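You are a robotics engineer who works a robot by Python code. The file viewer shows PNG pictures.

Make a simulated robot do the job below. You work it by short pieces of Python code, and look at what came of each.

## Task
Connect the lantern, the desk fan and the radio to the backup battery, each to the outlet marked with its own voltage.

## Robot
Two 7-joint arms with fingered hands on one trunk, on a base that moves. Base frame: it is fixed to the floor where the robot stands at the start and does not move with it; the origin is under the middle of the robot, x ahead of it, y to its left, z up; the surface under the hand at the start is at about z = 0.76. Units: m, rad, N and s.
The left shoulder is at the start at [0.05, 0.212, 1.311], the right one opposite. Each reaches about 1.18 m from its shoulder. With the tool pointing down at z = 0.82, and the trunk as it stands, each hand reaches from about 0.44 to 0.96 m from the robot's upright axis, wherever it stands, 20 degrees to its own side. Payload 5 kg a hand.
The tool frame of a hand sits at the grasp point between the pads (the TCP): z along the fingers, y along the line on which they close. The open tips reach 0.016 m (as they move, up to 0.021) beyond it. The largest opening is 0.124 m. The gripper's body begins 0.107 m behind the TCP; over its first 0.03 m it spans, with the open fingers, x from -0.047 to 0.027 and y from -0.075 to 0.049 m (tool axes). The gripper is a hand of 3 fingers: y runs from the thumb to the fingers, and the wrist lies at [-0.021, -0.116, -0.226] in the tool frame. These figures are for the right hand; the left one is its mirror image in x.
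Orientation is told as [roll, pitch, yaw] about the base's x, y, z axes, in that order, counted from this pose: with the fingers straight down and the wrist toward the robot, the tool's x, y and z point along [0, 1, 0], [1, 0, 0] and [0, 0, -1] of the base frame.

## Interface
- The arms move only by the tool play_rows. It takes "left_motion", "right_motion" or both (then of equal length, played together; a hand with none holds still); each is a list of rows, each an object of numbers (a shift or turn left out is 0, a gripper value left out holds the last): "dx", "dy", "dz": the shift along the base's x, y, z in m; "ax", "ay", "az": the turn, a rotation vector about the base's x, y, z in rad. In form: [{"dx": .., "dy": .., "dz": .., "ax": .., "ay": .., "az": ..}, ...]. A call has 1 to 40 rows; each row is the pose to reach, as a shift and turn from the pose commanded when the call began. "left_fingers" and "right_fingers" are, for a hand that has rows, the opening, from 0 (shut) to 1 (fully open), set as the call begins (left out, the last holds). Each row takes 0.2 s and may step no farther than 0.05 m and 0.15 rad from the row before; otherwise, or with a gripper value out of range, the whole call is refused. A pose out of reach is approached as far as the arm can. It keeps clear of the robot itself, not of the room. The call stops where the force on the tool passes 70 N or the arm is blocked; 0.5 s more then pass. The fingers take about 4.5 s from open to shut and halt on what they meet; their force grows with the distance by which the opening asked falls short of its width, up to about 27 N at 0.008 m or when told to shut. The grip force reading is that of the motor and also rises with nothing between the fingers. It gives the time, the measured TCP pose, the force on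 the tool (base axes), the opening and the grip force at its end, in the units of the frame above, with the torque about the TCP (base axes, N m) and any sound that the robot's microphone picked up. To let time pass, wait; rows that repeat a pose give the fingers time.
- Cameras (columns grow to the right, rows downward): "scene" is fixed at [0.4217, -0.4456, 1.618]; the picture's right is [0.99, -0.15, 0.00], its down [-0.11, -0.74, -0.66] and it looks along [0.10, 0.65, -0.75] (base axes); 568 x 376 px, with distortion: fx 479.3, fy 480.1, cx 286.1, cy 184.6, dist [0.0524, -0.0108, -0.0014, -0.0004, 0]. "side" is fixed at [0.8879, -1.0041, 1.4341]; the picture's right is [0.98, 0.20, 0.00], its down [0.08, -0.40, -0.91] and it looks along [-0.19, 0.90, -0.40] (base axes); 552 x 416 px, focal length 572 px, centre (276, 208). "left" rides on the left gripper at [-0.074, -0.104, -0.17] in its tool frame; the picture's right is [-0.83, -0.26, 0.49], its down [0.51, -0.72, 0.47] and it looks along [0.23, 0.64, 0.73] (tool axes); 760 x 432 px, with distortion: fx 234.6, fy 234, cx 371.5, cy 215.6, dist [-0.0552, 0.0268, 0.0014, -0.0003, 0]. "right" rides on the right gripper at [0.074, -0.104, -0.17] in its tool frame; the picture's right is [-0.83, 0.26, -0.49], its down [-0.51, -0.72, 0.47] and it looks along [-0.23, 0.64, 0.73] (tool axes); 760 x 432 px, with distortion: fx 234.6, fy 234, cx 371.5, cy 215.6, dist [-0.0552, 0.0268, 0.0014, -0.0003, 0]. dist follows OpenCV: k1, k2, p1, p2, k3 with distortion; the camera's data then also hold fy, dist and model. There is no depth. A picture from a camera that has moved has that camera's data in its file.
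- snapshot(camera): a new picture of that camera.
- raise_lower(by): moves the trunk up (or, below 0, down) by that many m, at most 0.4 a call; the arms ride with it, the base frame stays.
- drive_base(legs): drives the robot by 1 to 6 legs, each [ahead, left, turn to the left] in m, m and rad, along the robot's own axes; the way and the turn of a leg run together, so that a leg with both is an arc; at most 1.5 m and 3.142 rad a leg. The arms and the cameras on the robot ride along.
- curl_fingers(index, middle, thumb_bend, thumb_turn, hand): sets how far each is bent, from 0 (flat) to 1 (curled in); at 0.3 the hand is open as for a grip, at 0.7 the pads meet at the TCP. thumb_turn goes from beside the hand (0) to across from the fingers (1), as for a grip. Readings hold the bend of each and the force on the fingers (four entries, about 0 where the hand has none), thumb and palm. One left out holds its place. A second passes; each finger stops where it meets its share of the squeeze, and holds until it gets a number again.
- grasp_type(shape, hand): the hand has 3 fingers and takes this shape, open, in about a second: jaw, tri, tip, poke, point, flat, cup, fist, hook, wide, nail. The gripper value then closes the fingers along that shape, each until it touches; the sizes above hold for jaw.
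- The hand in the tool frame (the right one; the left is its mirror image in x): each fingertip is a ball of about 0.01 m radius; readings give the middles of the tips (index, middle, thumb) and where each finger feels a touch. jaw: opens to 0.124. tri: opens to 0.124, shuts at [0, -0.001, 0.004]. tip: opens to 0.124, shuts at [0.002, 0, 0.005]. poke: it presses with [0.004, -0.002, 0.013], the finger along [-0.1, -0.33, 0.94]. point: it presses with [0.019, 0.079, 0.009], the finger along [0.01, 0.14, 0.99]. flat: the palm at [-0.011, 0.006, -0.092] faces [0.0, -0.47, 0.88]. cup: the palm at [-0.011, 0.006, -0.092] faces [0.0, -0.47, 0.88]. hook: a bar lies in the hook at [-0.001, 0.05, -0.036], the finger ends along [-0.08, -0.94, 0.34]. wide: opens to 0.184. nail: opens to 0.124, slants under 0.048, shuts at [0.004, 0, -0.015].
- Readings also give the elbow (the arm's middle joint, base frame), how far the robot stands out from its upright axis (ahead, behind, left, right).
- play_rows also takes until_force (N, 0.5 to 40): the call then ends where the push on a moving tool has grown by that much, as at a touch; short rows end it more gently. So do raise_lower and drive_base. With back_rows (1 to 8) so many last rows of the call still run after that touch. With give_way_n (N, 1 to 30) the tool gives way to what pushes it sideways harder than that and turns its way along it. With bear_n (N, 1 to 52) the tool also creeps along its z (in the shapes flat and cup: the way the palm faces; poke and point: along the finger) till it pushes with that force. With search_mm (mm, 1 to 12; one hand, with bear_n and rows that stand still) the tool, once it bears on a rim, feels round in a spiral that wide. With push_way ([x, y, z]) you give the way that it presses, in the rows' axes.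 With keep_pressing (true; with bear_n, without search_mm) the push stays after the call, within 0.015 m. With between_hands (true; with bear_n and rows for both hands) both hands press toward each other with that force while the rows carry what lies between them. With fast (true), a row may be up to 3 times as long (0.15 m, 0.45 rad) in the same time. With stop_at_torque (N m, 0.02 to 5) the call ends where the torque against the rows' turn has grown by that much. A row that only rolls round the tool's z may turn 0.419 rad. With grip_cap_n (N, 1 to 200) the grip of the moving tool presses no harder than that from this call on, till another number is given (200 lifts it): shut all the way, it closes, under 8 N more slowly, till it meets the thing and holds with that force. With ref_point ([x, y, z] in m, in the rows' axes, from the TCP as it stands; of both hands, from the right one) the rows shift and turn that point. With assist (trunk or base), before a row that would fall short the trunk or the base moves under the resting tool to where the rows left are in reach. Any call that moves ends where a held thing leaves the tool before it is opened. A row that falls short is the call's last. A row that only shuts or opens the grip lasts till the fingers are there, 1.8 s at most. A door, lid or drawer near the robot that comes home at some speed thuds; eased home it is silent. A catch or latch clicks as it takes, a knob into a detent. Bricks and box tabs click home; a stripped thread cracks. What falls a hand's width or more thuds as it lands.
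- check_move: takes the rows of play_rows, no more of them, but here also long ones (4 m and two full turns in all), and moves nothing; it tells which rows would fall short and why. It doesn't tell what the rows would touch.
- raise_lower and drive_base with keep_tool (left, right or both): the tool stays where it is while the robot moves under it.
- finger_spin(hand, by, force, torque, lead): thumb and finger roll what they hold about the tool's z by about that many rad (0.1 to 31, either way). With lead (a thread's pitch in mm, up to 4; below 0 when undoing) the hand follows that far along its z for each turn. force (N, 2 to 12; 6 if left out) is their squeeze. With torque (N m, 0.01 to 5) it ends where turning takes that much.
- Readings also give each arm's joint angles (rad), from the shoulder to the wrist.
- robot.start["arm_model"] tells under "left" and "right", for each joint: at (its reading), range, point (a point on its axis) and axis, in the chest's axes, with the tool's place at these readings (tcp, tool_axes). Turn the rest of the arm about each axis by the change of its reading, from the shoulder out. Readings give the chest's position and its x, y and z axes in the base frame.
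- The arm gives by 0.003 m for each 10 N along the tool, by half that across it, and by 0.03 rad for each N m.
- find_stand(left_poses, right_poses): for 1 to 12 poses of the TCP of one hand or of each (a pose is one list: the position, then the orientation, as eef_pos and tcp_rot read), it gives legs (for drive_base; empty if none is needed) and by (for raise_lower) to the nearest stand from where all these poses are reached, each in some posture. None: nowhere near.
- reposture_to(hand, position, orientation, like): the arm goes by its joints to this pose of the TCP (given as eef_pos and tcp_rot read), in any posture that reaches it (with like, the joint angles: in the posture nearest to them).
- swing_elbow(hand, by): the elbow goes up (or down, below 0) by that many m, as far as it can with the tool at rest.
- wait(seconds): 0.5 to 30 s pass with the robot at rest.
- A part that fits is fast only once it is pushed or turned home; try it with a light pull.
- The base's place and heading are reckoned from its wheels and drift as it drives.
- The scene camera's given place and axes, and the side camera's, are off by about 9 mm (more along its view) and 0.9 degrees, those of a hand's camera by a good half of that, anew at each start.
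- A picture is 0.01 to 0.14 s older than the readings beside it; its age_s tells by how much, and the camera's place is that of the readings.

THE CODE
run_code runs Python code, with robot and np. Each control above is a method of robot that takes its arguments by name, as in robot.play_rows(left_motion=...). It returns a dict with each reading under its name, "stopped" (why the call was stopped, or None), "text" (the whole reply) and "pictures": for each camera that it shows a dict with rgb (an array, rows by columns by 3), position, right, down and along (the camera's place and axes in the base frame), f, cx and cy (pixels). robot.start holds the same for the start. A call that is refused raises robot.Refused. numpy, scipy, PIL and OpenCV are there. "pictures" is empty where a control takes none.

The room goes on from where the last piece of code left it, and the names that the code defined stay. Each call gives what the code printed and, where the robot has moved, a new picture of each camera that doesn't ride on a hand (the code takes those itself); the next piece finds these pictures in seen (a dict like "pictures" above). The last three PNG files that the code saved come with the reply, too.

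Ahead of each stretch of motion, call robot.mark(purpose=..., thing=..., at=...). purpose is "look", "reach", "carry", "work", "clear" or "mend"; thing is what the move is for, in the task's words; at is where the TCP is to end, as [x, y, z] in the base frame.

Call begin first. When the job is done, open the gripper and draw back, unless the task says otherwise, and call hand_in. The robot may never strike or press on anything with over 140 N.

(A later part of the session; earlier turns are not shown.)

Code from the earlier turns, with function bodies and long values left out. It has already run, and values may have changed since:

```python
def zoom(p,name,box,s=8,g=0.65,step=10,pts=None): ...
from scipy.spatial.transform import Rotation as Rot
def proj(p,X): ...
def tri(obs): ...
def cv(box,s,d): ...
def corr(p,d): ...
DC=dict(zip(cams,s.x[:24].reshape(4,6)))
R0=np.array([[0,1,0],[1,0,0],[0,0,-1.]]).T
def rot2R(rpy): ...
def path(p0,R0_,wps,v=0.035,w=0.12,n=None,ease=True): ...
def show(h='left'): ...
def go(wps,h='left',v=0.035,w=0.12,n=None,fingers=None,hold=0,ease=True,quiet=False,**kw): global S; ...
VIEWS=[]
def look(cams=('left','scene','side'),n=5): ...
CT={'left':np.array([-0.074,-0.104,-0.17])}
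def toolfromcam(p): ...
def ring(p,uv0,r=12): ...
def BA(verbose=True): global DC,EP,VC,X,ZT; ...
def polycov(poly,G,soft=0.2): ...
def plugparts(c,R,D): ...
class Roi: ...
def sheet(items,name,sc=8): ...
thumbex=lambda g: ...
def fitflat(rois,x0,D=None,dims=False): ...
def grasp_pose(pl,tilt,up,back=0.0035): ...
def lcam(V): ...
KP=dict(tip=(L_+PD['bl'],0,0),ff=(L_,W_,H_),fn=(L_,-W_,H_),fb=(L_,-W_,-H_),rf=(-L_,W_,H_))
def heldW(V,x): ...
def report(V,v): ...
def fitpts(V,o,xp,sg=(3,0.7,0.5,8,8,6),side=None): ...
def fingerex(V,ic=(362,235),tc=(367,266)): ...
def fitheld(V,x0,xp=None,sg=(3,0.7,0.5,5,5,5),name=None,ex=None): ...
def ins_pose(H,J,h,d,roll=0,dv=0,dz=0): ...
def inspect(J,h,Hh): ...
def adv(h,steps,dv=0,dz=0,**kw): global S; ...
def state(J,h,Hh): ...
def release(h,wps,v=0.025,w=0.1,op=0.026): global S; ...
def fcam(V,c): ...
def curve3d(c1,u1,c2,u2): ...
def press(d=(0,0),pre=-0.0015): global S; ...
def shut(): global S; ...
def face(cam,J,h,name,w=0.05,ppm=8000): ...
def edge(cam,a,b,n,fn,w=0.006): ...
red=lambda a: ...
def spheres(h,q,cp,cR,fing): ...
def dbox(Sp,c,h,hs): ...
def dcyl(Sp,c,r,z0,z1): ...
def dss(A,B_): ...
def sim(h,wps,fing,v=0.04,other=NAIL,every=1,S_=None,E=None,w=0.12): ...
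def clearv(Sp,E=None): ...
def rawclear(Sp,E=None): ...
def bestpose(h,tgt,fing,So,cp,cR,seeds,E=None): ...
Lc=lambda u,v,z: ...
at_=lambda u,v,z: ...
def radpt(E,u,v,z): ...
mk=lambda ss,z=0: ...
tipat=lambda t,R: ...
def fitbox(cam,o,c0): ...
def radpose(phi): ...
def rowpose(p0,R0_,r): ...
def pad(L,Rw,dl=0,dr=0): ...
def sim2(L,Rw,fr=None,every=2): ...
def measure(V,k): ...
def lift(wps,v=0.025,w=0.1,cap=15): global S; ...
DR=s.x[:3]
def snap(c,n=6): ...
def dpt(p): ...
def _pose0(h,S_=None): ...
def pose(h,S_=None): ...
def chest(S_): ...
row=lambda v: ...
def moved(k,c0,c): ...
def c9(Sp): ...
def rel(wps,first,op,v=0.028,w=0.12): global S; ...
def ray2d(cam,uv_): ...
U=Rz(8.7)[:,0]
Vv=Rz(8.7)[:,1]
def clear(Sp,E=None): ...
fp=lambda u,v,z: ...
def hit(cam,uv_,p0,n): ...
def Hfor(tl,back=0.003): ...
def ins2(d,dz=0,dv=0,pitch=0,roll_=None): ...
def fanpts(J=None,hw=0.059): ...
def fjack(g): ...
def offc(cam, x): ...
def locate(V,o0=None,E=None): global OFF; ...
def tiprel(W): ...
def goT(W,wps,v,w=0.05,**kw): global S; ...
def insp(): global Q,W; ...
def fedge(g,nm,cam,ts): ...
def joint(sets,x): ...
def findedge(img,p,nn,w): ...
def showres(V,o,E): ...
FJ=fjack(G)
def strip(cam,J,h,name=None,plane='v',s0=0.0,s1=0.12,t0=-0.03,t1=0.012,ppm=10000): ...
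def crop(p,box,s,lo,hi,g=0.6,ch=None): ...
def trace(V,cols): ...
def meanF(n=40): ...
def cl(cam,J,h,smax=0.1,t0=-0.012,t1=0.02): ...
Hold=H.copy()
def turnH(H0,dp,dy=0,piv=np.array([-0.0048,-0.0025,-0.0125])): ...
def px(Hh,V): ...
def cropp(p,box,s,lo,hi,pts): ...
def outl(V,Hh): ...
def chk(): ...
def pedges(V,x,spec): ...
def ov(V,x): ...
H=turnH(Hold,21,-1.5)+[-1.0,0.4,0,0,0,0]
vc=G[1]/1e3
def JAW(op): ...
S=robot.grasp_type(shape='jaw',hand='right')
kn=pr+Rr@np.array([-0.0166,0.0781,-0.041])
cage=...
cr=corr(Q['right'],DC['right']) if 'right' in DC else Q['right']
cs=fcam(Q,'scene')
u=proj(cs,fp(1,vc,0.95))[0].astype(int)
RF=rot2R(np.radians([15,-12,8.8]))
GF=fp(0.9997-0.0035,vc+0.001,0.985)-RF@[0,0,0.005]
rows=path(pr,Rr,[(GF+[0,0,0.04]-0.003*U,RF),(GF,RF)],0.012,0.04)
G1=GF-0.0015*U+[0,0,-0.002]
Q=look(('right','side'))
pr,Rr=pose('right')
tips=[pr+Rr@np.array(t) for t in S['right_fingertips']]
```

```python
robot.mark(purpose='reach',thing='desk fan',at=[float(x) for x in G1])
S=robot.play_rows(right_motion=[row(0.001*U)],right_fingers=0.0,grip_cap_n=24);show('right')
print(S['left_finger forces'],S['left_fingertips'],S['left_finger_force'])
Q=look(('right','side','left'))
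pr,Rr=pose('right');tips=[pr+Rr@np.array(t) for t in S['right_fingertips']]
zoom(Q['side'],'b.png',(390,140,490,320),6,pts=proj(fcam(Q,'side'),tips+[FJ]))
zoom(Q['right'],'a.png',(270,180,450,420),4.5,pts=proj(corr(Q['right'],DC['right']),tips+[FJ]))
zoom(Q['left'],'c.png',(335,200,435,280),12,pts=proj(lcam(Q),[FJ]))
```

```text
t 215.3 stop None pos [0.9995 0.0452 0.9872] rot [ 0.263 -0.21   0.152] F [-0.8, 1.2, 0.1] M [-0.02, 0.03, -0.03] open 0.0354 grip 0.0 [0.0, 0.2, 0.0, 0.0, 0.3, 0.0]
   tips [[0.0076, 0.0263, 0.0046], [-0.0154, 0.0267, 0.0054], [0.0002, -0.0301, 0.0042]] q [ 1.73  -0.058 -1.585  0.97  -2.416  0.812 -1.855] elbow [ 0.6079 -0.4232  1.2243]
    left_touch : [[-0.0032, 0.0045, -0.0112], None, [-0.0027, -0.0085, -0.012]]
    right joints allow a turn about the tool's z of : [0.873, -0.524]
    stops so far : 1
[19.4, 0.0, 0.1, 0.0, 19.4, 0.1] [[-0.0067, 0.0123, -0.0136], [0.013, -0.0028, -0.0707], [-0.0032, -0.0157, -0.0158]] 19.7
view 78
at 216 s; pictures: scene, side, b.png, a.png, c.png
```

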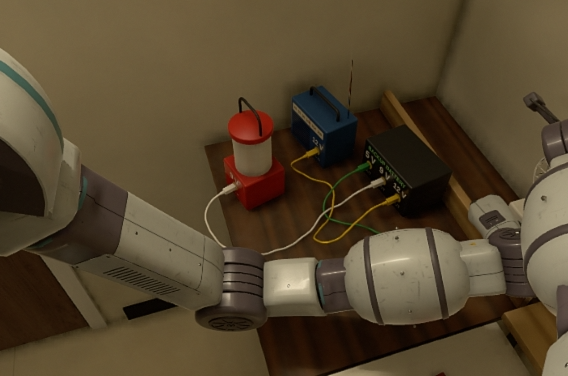

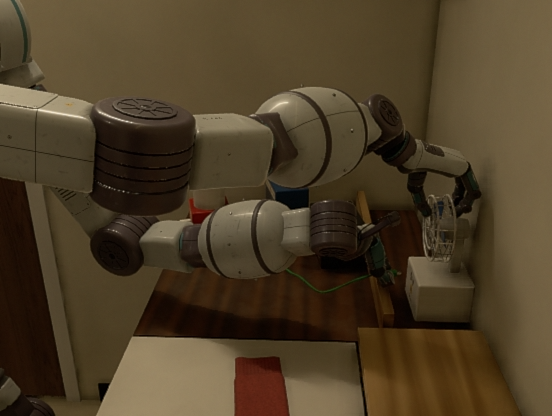

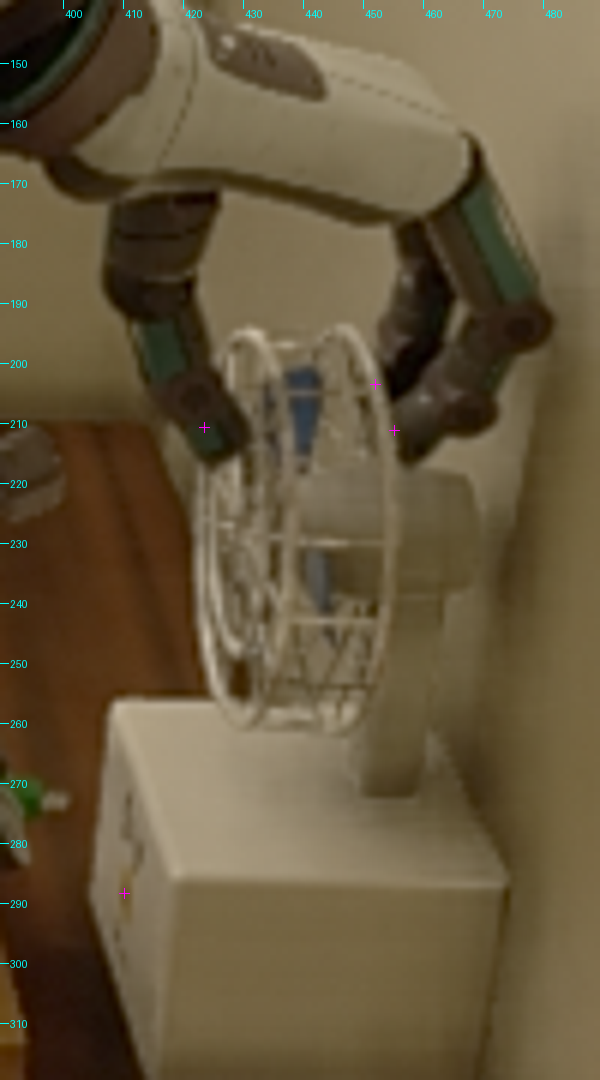

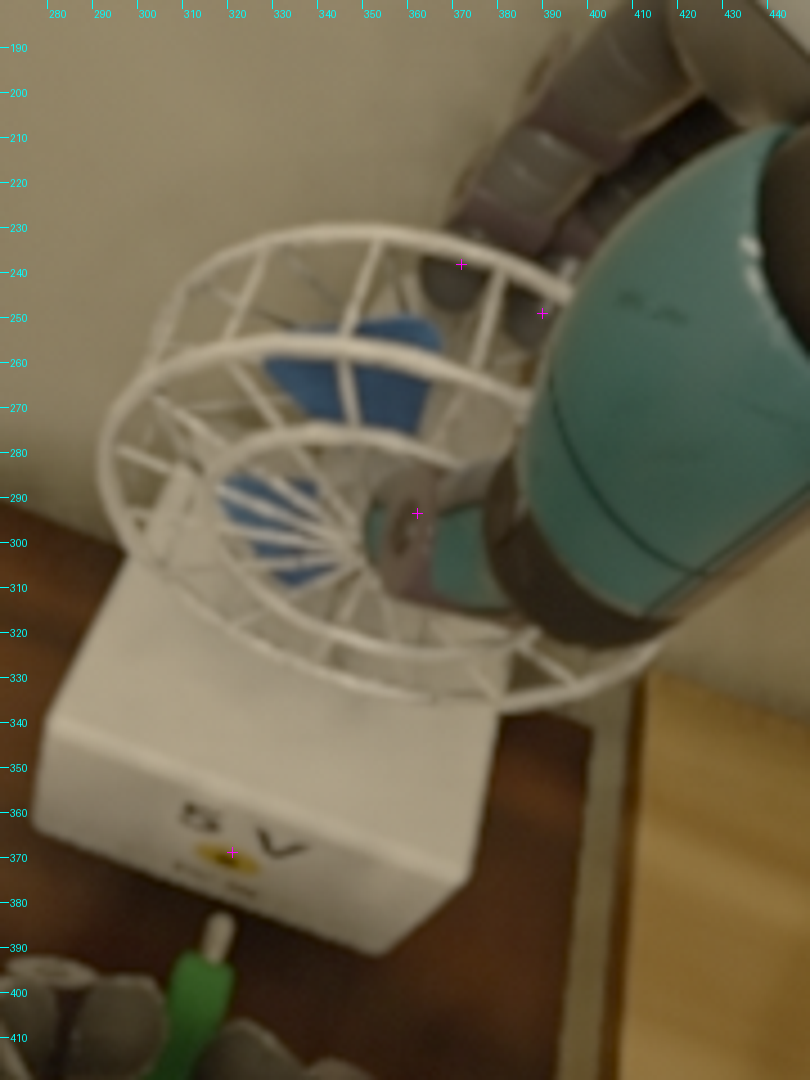

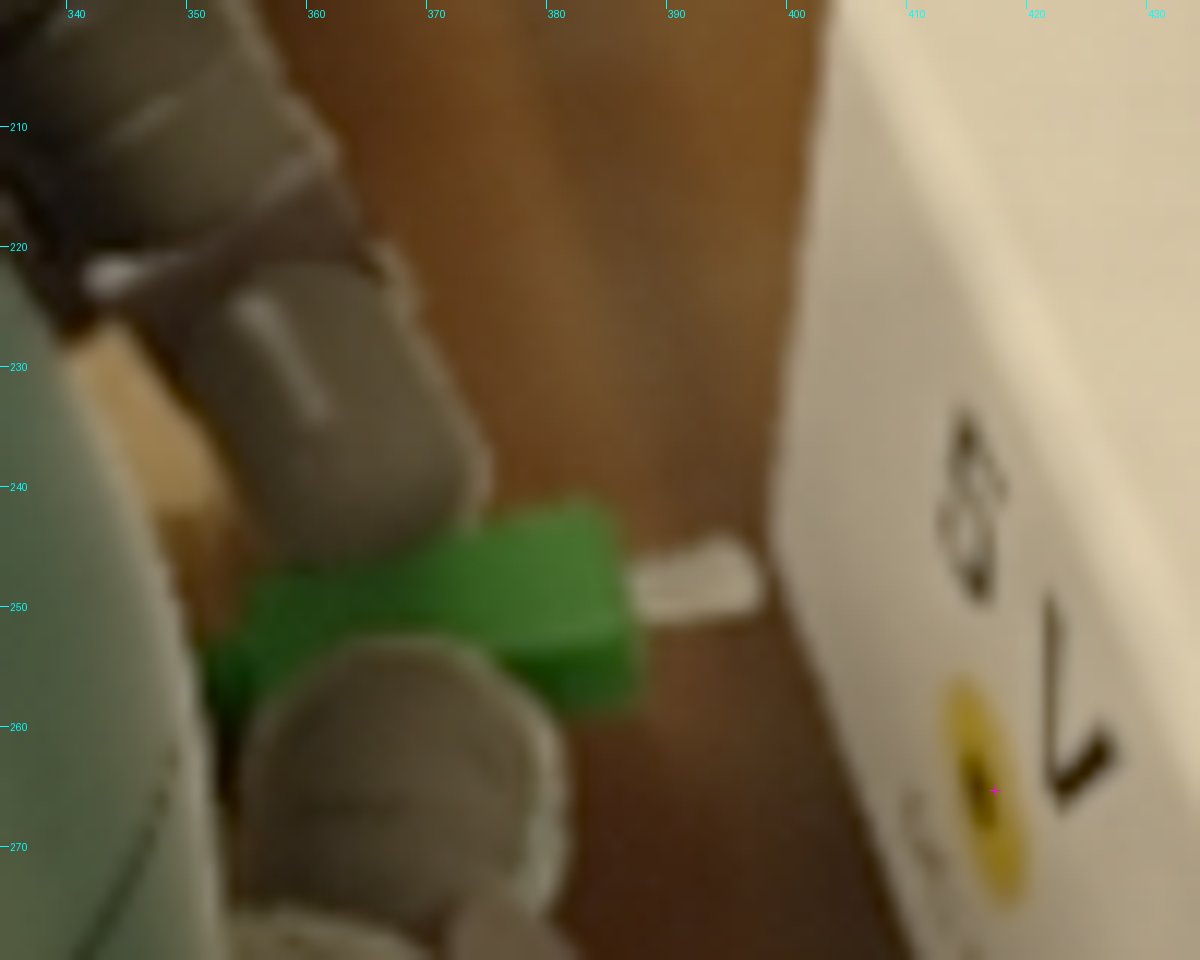

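```python
for i,V in enumerate(VIEWS):
    s=V['S']
    if s['left_finger_force']>5 and i>20:
        t=np.array(s['left_fingertips'])*1e3
        print(i,s['time'],s['left_shape'],t[0],t[2],s['left_finger_force'],s['left_bend'],s['left_force'])
r=robot.snapshot(camera='side');print(r['text'][:1500])
```

```text
26 89.6 nail [ -5.7  11.9 -13.7] [ -3.4 -17.3 -17.3] 6.9 [0.74, 1.0, 0.5, 1.0] [0.3, -0.2, 0.7]
27 91.6 nail [ -5.7  11.9 -13.7] [ -3.4 -17.3 -17.3] 6.8 [0.74, 1.0, 0.5, 1.0] [0.6, -0.1, 0.1]
28 93.9 nail [ -5.7  11.9 -13.7] [ -3.5 -17.  -17.3] 7.6 [0.74, 1.0, 0.5, 1.0] [0.3, -0.2, 0.4]
29 101.6 nail [ -5.7  11.9 -13.7] [ -3.5 -17.  -17.3] 7.8 [0.74, 1.0, 0.5, 1.0] [0.4, -0.5, -0.1]
30 106.5 nail [ -5.7  11.9 -13.7] [ -2.2 -15.7 -17. ] 15.1 [0.74, 1.0, 0.5, 1.0] [-0.7, -2.5, 0.0]
31 106.5 nail [ -5.7  11.9 -13.7] [ -2.2 -15.7 -17. ] 15.1 [0.74, 1.0, 0.5, 1.0] [-0.7, -2.5, 0.0]
32 109.0 nail [ -5.7  11.9 -13.7] [ -2.2 -15.7 -17. ] 17.9 [0.74, 1.0, 0.5, 1.0] [-7.1, -6.9, 1.1]
33 110.8 nail [ -5.7  11.9 -13.7] [ -2.2 -15.7 -17. ] 18.1 [0.74, 1.0, 0.5, 1.0] [-5.4, -1.3, 0.4]
34 111.9 nail [ -5.7  11.9 -13.7] [ -2.2 -15.7 -17. ] 18.0 [0.74, 1.0, 0.5, 1.0] [-9.3, -2.9, 0.0]
35 113.3 nail [ -5.7  11.9 -13.7] [ -2.2 -15.7 -17. ] 18.3 [0.74, 1.0, 0.5, 1.0] [-11.6, -5.9, 1.5]
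36 114.9 nail [ -5.7  11.9 -13.7] [ -4.1 -15.8 -17.6] 18.4 [0.74, 1.0, 0.5, 1.0] [3.9, 1.1, 0.0]
37 114.9 nail [ -5.7  11.9 -13.7] [ -4.1 -15.8 -17.6] 18.4 [0.74, 1.0, 0.5, 1.0] [3.9, 1.1, 0.0]
40 126.1 nail [ -5.2  11.5 -14.2] [ -3.6 -17.  -16.6] 5.2 [0.74, 0.96, 0.5, 1.0] [-0.4, -0.3, 2.5]
41 131.6 nail [ -5.2  11.5 -14.2] [ -3.2 -15.4 -17.1] 8.4 [0.74, 1.0, 0.5, 1.0] [0.6, -0.4, -0.4]
42 133.6 nail [ -5.2  11.5 -14.2] [ -2.3 -16.4 -16.3] 8.3 [0.74, 1.0, 0.5, 1.0] [1.4, -1.5, -0.8]
43 135.1 nail [ -5.2  11.5 -14.2] [ -3.1 -16.2 -17. ] 8.6 [0.74, 1.0, 0.5, 1.0] [-0.4, -0.7, -0.2]
44 137.3 nail [ -5.2  11.5 -14.2] [ -3.1 -16.2 -17. ] 17.0 [0.74, 1.0, 0.5, 1.0] [-1.3, -0.5, 0.3]
45 139.3 nail [ -8.   11.6 -13.4] [ -2.4 -14.9 -17.1] 18.0 [0.74, 1.0, 0.5, 1.0] [-12.1, -2.8, 1.3]
46 140.6 nail [ -5.6  11.7 -14.7] [ -4.  -16.2 -16. ] 8.0 [0.74, 1.0, 0.5, 1.0] [1.7, -0.7, 0.8]
47 141.7 nail [ -5.6  11.7 -14.7] [ -4.  -16.2 -16. ] 18.8 [0.75, 1.0, 0.5, 1.0] [4.6, 0.1, 0.9]
51 155.8 nail [ -6.3  11.8 -13.7] [ -3.6 -14.4 -16.7] 8.2 [0.74, 1.0, 0.5, 1.0] [0.3, -0.6, 0.5]
52 157.1 nail [ -6.3  11.8 -13.7] [ -3.6 -14.4 -16.7] 8.9 [0.74, 1.0, 0.5, 1.0] [0.1, -0.4, -0.2]
53 159.6 nail [ -6.3  11.8 -13.7] [ -3.6 -14.4 -16.7] 17.7 [0.74, 1.0, 0.5, 1.0] [-0.3, -0.3, 0.0]
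54 163.1 nail [ -5.5  11.5 -15.2] [ -4.  -14.7 -16.1] 18.0 [0.75, 1.0, 0.5, 1.0] [4.6, -1.5, 0.5]
55 163.1 nail [ -5.5  11.5 -15.2] [ -4.  -14.7 -16.1] 18.0 [0.75, 1.0, 0.5, 1.0] [4.6, -1.5, 0.5]
61 182.5 nail [ -5.3  13.3 -15.3] [ -2.9 -17.5 -16.6] 5.1 [0.74, 0.96, 0.5, 1.0] [-0.1, 0.4, 2.8]
62 185.7 nail [ -6.4  12.1 -13.8] [ -2.3 -15.1 -16.4] 20.4 [0.74, 1.0, 0.5, 1.0] [-0.2, 0.0, 0.2]
63 188.7 nail [ -6.4  12.1 -13.8] [ -3.1 -15.6 -16.6] 20.5 [0.74, 1.0, 0.5, 1.0] [0.3, 0.5, -0.1]
64 188.7 nail [ -6.4  12.1 -13.8] [ -3.1 -15.6 -16.6] 20.5 [0.74, 1.0, 0.5, 1.0] [0.3, 0.5, -0.1]
65 194.2 nail [ -8.1  12.6 -14.7] [ -2.3 -16.2 -16.1] 20.3 [0.75, 1.0, 0.5, 1.0] [-0.2, 0.6, 0.2]
66 196.0 nail [ -8.1  12.6 -14.7] [ -4.2 -16.  -16.9] 20.0 [0.75, 1.0, 0.5, 1.0] [-0.5, -0.6, 0.2]
67 197.5 nail [ -8.1  12.6 -14.7] [ -4.2 -16.  -16.9] 20.4 [0.75, 1.0, 0.5, 1.0] [-0.1, -0.1, 3.6]
68 197.5 nail [ -8.1  12.6 -14.7] [ -4.2 -16.  -16.9] 20.4 [0.75, 1.0, 0.5, 1.0] [-0.1, -0.1, 3.6]
69 199.4 nail [ -8.   11.3 -15.3] [ -4.8 -16.5 -15.5] 20.0 [0.75, 1.0, 0.5, 1.0] [0.2, -0.5, 0.4]
70 199.4 nail [ -8.   11.3 -15.3] [ -4.8 -16.5 -15.5] 20.0 [0.75, 1.0, 0.5, 1.0] [0.2, -0.5, 0.4]
71 201.7 nail [ -9.1  10.9 -15.7] [ -4.8 -16.5 -15.5] 20.1 [0.75, 1.0, 0.5, 1.0] [-2.7, -0.6, -2.0]
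72 201.7 nail [ -9.1  10.9 -15.7] [ -4.8 -16.5 -15.5] 20.1 [0.75, 1.0, 0.5, 1.0] [-2.7, -0.6, -2.0]
73 203.9 nail [-10.   10.7 -15.7] [ -4.6 -15.4 -17.1] 20.1 [0.75, 1.0, 0.5, 1.0] [-2.2, 0.9, -0.8]
74 206.2 nail [ -5.9  10.9 -14.6] [ -6.2 -15.9 -16.5] 19.8 [0.75, 1.0, 0.5, 1.0] [0.1, 0.0, -0.3]
75 211.7 nail [ -5.8  11.2 -13.6] [ -4.4 -15.7 -16.2] 20.3 [0.74, 1.0, 0.5, 1.0] [0.9, -0.6, 0.1]
76 211.7 nail [ -5.8  11.2 -13.6] [ -4.4 -15.7 -16.2] 20.3 [0.74, 1.0, 0.5, 1.0] [0.9, -0.6, 0.1]
77 214.5 nail [ -7.2  11.7 -14.6] [ -2.4 -16.4 -15.6] 19.8 [0.74, 1.0, 0.5, 1.0] [0.7, -1.1, -0.5]
78 215.3 nail [ -6.7  12.3 -13.6] [ -3.2 -15.7 -15.8] 19.7 [0.74, 1.0, 0.5, 1.0] [0.2, -0.1, -0.4]
taken
at 216 s; pictures: none, as the robot has not moved
```

```python
robot.mark(purpose='carry',thing='desk fan',at=[float(x) for x in G1+[0,0,0.04]])
S=robot.play_rows(right_motion=[row([0,0,z/1e3]) for z in (0,0.7,2,4,7,10)]);show('right')
Q=look(('right','side','left'))
pr,Rr=pose('right');tips=[pr+Rr@np.array(t) for t in S['right_fingertips']]
zoom(Q['side'],'b.png',(390,140,490,330),6,pts=proj(fcam(Q,'side'),tips+[FJ]))
zoom(Q['right'],'a.png',(270,180,450,420),4.5,pts=proj(corr(Q['right'],DC['right']),tips+[FJ]))
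zoom(Q['left'],'c.png',(335,200,435,280),12,pts=proj(lcam(Q),[FJ]))
```

```text
t 217.7 stop None pos [0.9991 0.0458 0.9977] rot [ 0.261 -0.205  0.155] F [-0.7, -0.5, -9.8] M [-0.08, 0.18, 0.02] open 0.0239 grip 23.6 [16.4, 7.2, 0.0, 0.0, 23.8, 0.1]
   tips [[0.0069, 0.0226, 0.006], [-0.0159, 0.0227, 0.0048], [0.0001, -0.0264, 0.0045]] q [ 1.744 -0.058 -1.58   0.976 -2.396  0.824 -1.866] elbow [ 0.6109 -0.4229  1.2285]
    left_touch : [[-0.0034, 0.0047, -0.0111], None, [-0.0037, -0.0082, -0.0116]]
    right_touch : [[0.0088, 0.0157, 0.0044], [-0.016, 0.0137, 0.003], [-0.0015, -0.0202, 0.0045]]
    right joints allow a turn about the tool's z of : [0.873, -0.524]
    stops so far : 1
view 79
at 218 s; pictures: scene, side, b.png, a.png, c.png
```

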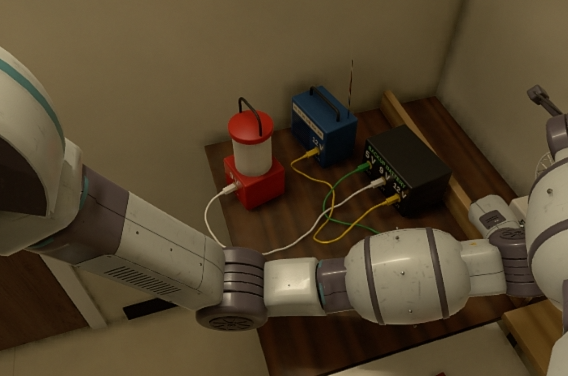

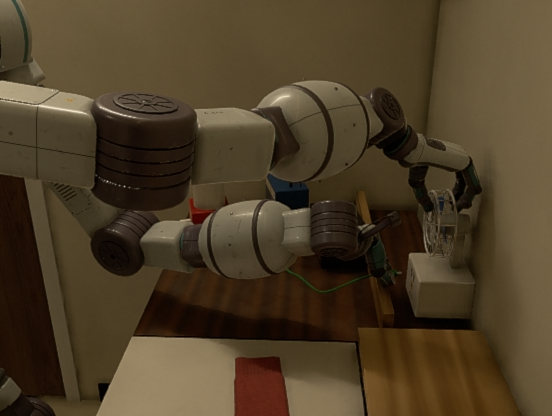

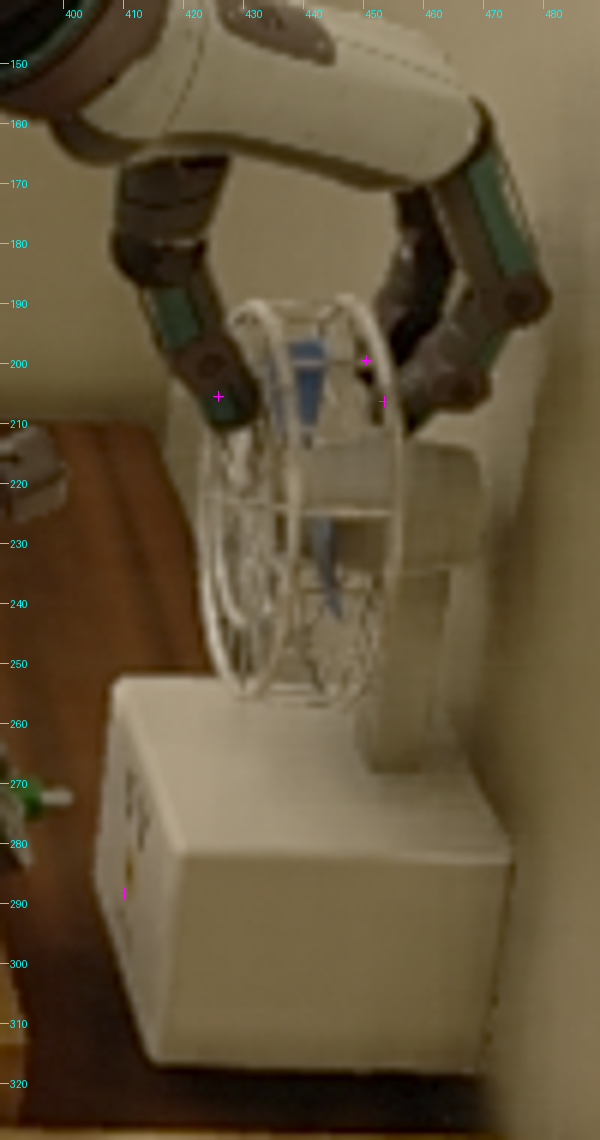

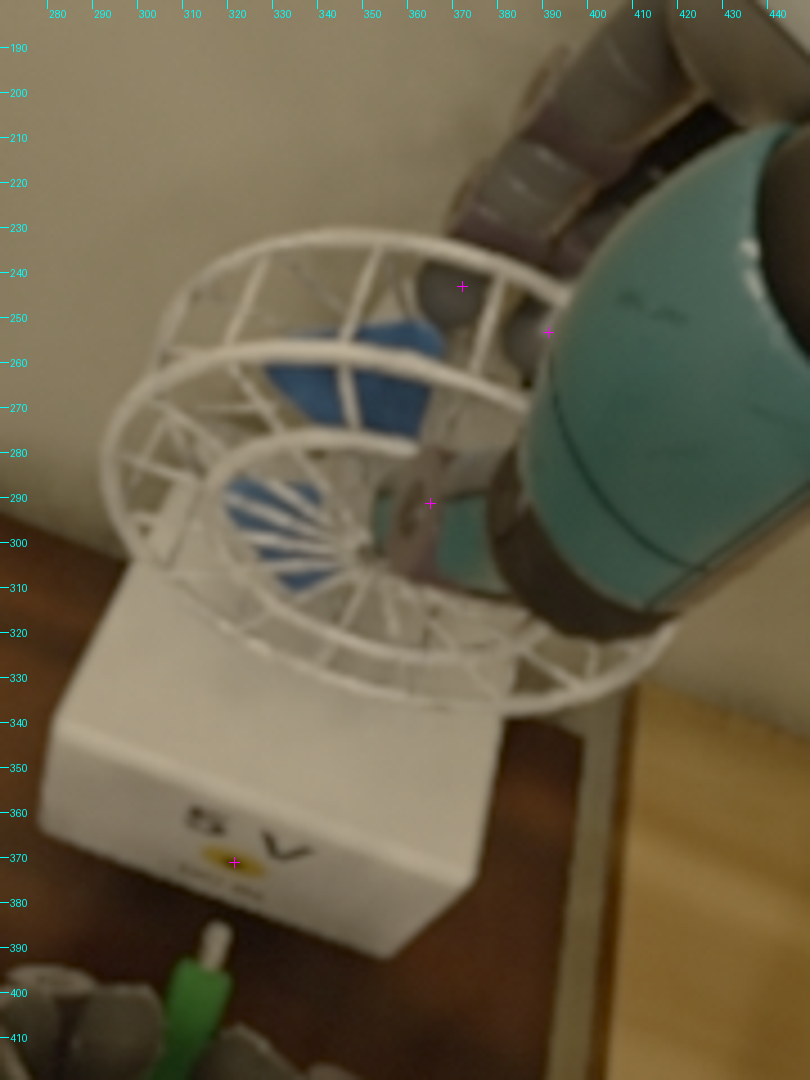

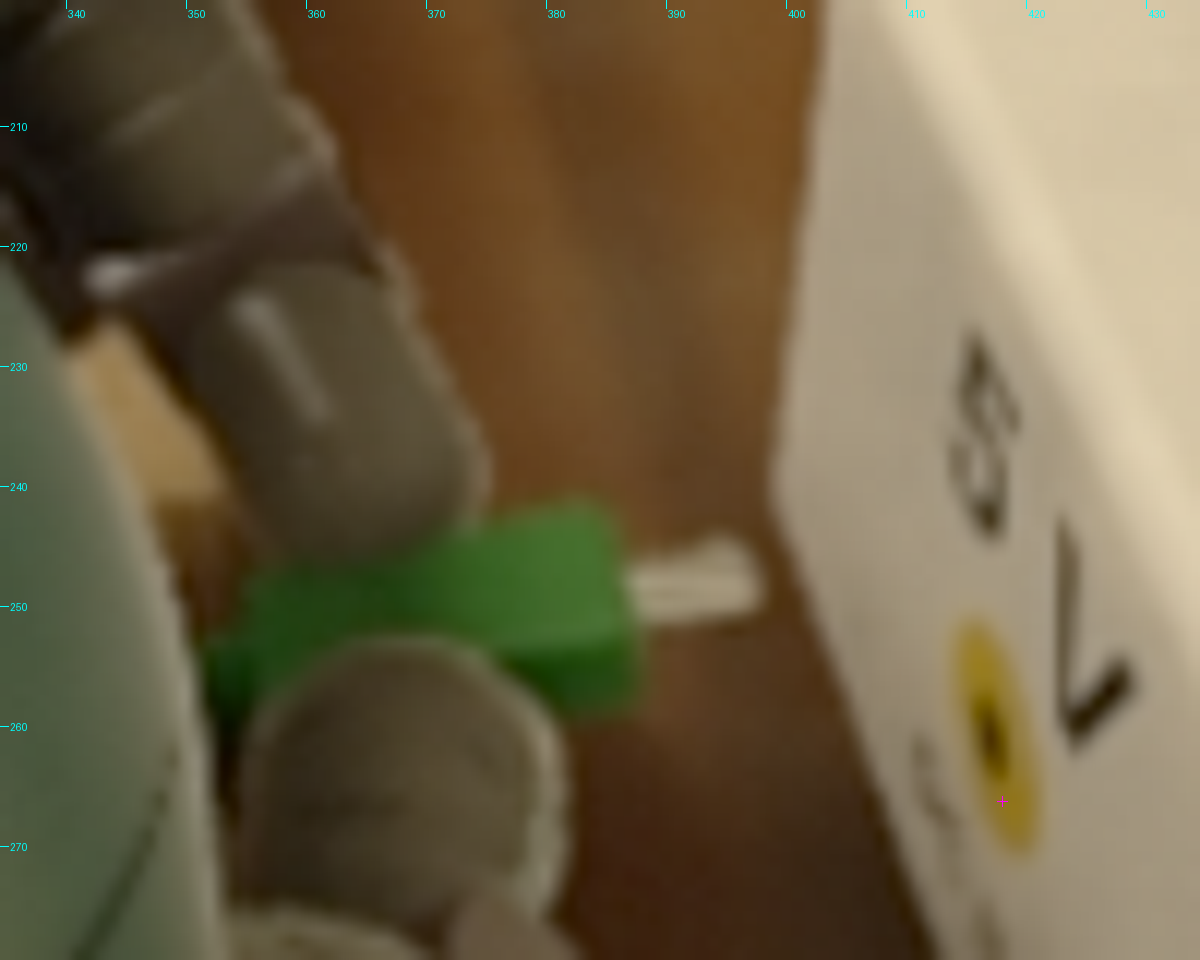

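```python
Q=look(('right','side','left'),n=12)
o=cv((335,200),12,dict(tip=(750,577),ff=(600,497),fn=(640,622),fb=(642,707),rf=(242,582)))
xp=(Hold+H)/2
Hn=fitpts(Q,o,xp,sg=(3,1.0,1.5,8,15,6),side=np.array([401.2,272.3]));print(Hn)
def boxpts(c,R):
    return [c+R@np.array([a*0.0138,b*0.0063,d*0.0045]) for a in(1,-1) for b in(1,-1) for d in(1,-1)]+[c+R@KP['tip'],c+R@np.array([0.0138,0,0]),c-R[:,0]*0.0263]
c,R=heldW(Q,Hn);pts=boxpts(c,R)
zoom(Q['left'],'c.png',(345,230,410,270),18,pts=proj(lcam(Q),pts))
zoom(Q['side'],'b.png',(345,255,420,295),16,pts=proj(fcam(Q,'side'),pts))
zoom(Q['right'],'a.png',(290,355,345,432),14,pts=proj(fcam(Q,'right'),pts))
```

```text
view 80
held [ -6.7  -2.5  -8.1  -3.8  13.2 -12.3] tip [0.9379 0.0389 0.8382] tip in tool [-0.0277 -0.004   0.0018] heading 8.2 pitch(down) -5.3
  res [ 0.  -0.3  0.3  0.9  0.   0.3  1.6 -0.2 -0.5 -0.7  0.9  0.1  0.7 -0.1  0.4 -0.4 -3.5 -0.6]
[ -6.7016  -2.5086  -8.1001  -3.7655  13.2101 -12.2851]
at 218 s; pictures: c.png, b.png, a.png
```

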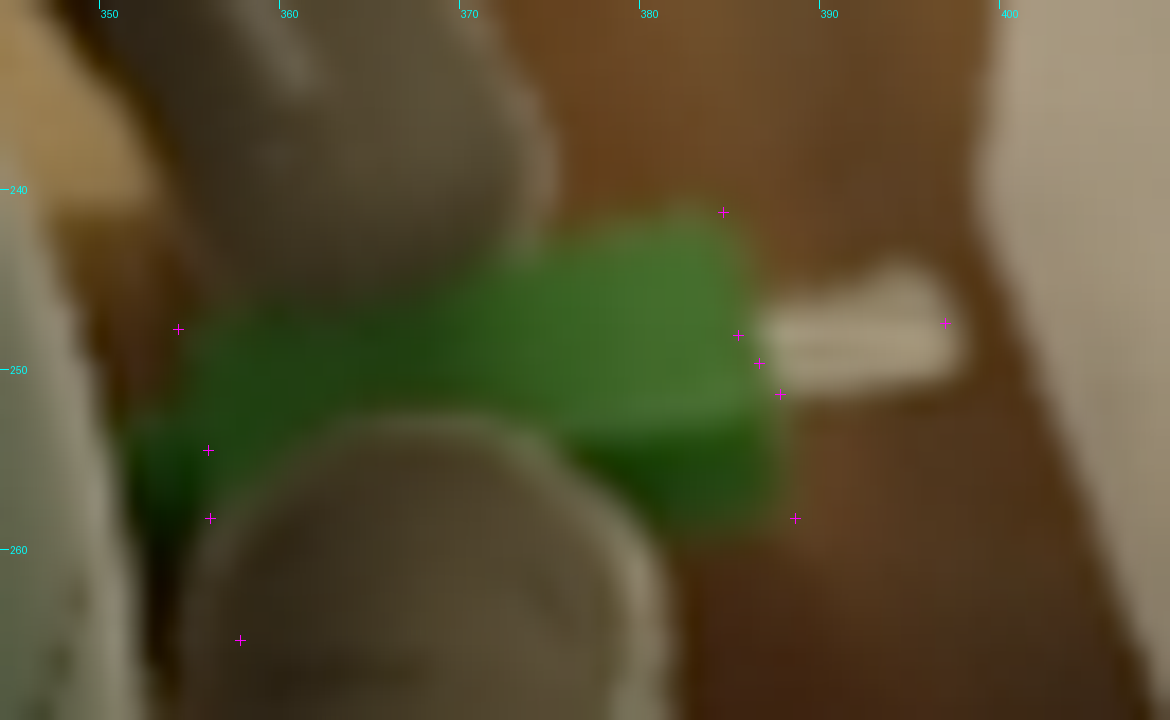

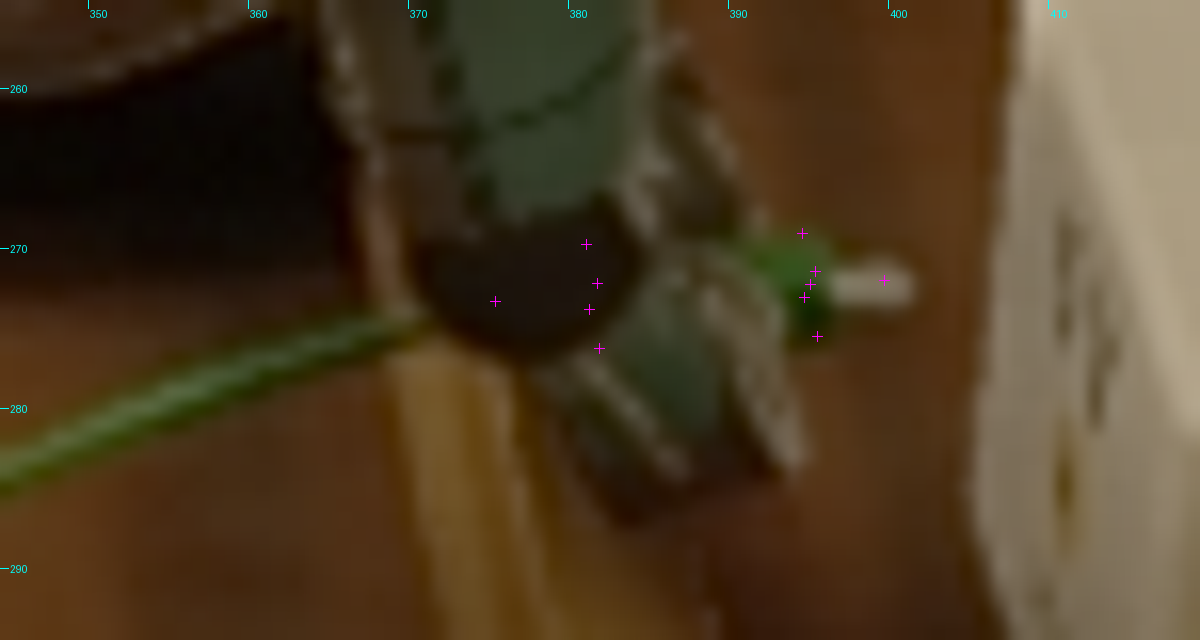

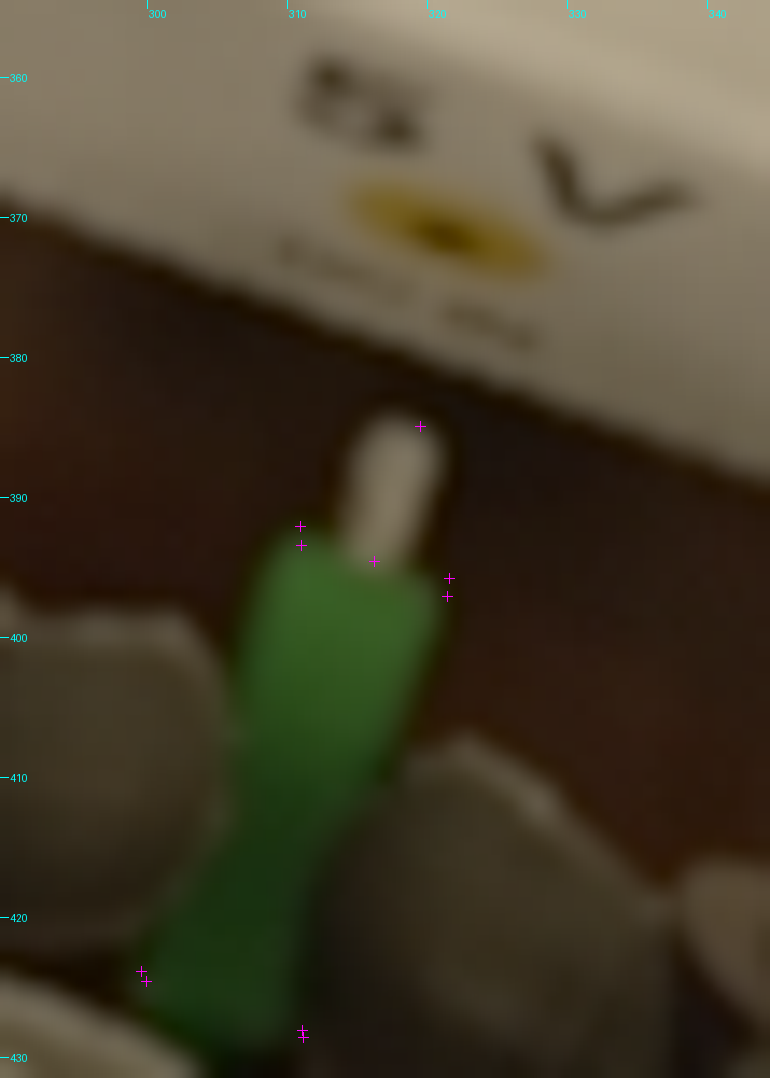

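```python
H=Hn.copy()
def jack3(Q,J0):
    obs=[]
    for c in('left','right','side'):
        cam=fcam(Q,c);u0=proj(cam,J0)[0]
        u=ring(Q[c],u0,14 if c!='side' else 6);obs.append((cam,np.array(u[:2] if not isinstance(u,tuple) else u[0])));print(c,np.round(u0,1),u)
    return obs
obs=jack3(Q,FJ+[0,0,0.009])
```

```text
left [419.2 261.3] [417.7049 260.2502]
right [322.8 369.2] [321.2475 370.5252]
side [410.7 284.7] [411.5112 284.8562]
at 218 s; pictures: none, as the robot has not moved
```

```python
uvz=lambda X:np.round([X@U*1e3,X@Vv*1e3,X[2]*1e3],1)
J1,r=tri(obs);print(uvz(J1),r)
T1,r=tri([(fcam(Q,'left'),np.array([397.0,247.5])),(fcam(Q,'right'),np.array([318.3,385.6])),(fcam(Q,'side'),np.array([401.3,272.4]))]);print(uvz(T1),r)
c,R=heldW(Q,H);print(uvz(c+R@KP['tip']),uvz(FJ))
p,Rt=ins2(-0.0094,0.038);print(p,np.degrees(Rot.from_matrix(Rt@R0.T).as_euler('xyz')),uvz(p+Rt@CT['left']))
print(robot.check_move(left_motion=path(*toolfromcam(Q['left']),[ins2(0.008,0.038),ins2(-0.012,0.038)],0.005,0.03))['text'])
```

```text
[ 957.1 -101.9  807.9] [ 0.   0.4  0.  -0.9 -1.4 -0.2]
[ 933.3 -102.4  836.6] [-0.1  0.2  0.3 -0.8 -1.5  0.1]
[ 933.  -103.4  838.2] [ 958.  -103.4  799.8]
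[0.9457 0.0431 0.8278] [-25.5027  -4.1298 102.5289] [ 942.8 -217.7 1005.1]
every row is in reach
left fingertips at the last pose, as now bent (base frame): [[0.943, 0.052, 0.845], [0.906, 0.025, 0.887], [0.946, 0.024, 0.844]]
at 218 s; pictures: scene, side
```

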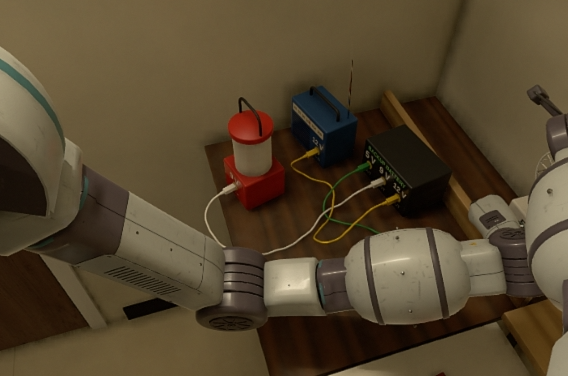

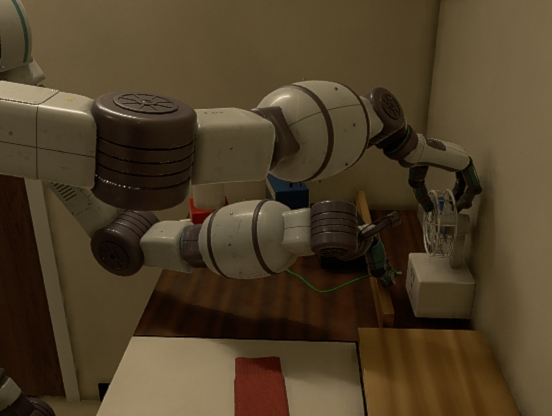

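```python
pr,Rr=pose('right');pl,Rl=toolfromcam(Q['left'])
tgt=ins2(0.008,0.0375,0.0005)
lr=path(pl,Rl,[tgt],n=9);rr=path(pr,Rr,[(pr+[0,0,0.028]+0.0005*U,Rr)],n=9)
robot.mark(purpose='carry',thing='desk fan and its plug',at=[float(x) for x in tgt[0]])
S=robot.play_rows(left_motion=lr,right_motion=rr);show('right');show('left')
Q=look(('right','side','left'),n=10)
obs=jack3(Q,J1+[0,0,0.028]);J2,r=tri(obs);print(uvz(J2),r)
c,R=heldW(Q,H);pts=boxpts(c,R)+[J2];print('tip',uvz(c+R@KP['tip']))
zoom(Q['left'],'c.png',(345,210,440,280),13,pts=proj(lcam(Q),pts))
zoom(Q['side'],'b.png',(360,230,490,320),9,pts=proj(fcam(Q,'side'),pts))
zoom(Q['right'],'a.png',(290,345,350,425),13,pts=proj(fcam(Q,'right'),pts))
```

```text
t 220.7 stop None pos [0.9998 0.0457 1.0264] rot [ 0.261 -0.204  0.153] F [-1.2, 0.4, -9.8] M [0.0, 0.16, 0.0] open 0.0239 grip 23.9 [16.3, 7.2, 0.0, 0.0, 23.8, 0.1]
   tips [[0.0069, 0.0226, 0.006], [-0.0159, 0.0227, 0.0048], [0.0001, -0.0264, 0.0045]] q [ 1.777 -0.049 -1.566  0.998 -2.367  0.853 -1.88 ] elbow [ 0.6137 -0.4246  1.2466]
    left_touch : [[-0.0024, 0.0048, -0.0111], None, [-0.0036, -0.0077, -0.0113]]
    right_touch : [[0.008, 0.0159, 0.0038], [-0.0158, 0.014, 0.0028], [-0.0011, -0.0208, 0.0053]]
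    left joints allow a turn about the tool's z of : [4.014, -1.222]
    right joints allow a turn about the tool's z of : [1.047, -0.524]
    stops so far : 1
t 220.7 stop None pos [0.9262 0.0383 0.827 ] rot [-0.443 -0.073  1.784] F [0.0, 0.2, 0.2] M [-0.01, 0.0, 0.0] open 0.0051 grip 20.2 [19.2, 0.0, 0.1, 0.0, 19.3, 0.0]
   tips [[-0.0067, 0.0123, -0.0136], [0.013, -0.0028, -0.0707], [-0.0032, -0.0157, -0.0158]] q [ 0.888  0.065 -0.204  1.347 -0.667 -1.698  1.908] elbow [ 0.4106 -0.042   0.9188]
    left_touch : [[-0.0024, 0.0048, -0.0111], None, [-0.0036, -0.0077, -0.0113]]
    right_touch : [[0.008, 0.0159, 0.0038], [-0.0158, 0.014, 0.0028], [-0.0011, -0.0208, 0.0053]]
    left joints allow a turn about the tool's z of : [4.014, -1.222]
    right joints allow a turn about the tool's z of : [1.047, -0.524]
    stops so far : 1
view 81
left [406.5 246. ] [404.427  240.8191]
right [318.3 369.8] [317.9615 369.2851]
side [411.4 272.9] [412.5863 270.33  ]
[ 956.  -100.6  842. ] [ 0.5  0.2 -0.1 -0.3 -1.5 -0.3]
tip [ 948.5 -101.6  836.6]
at 221 s; pictures: scene, side, c.png, b.png, a.png
```

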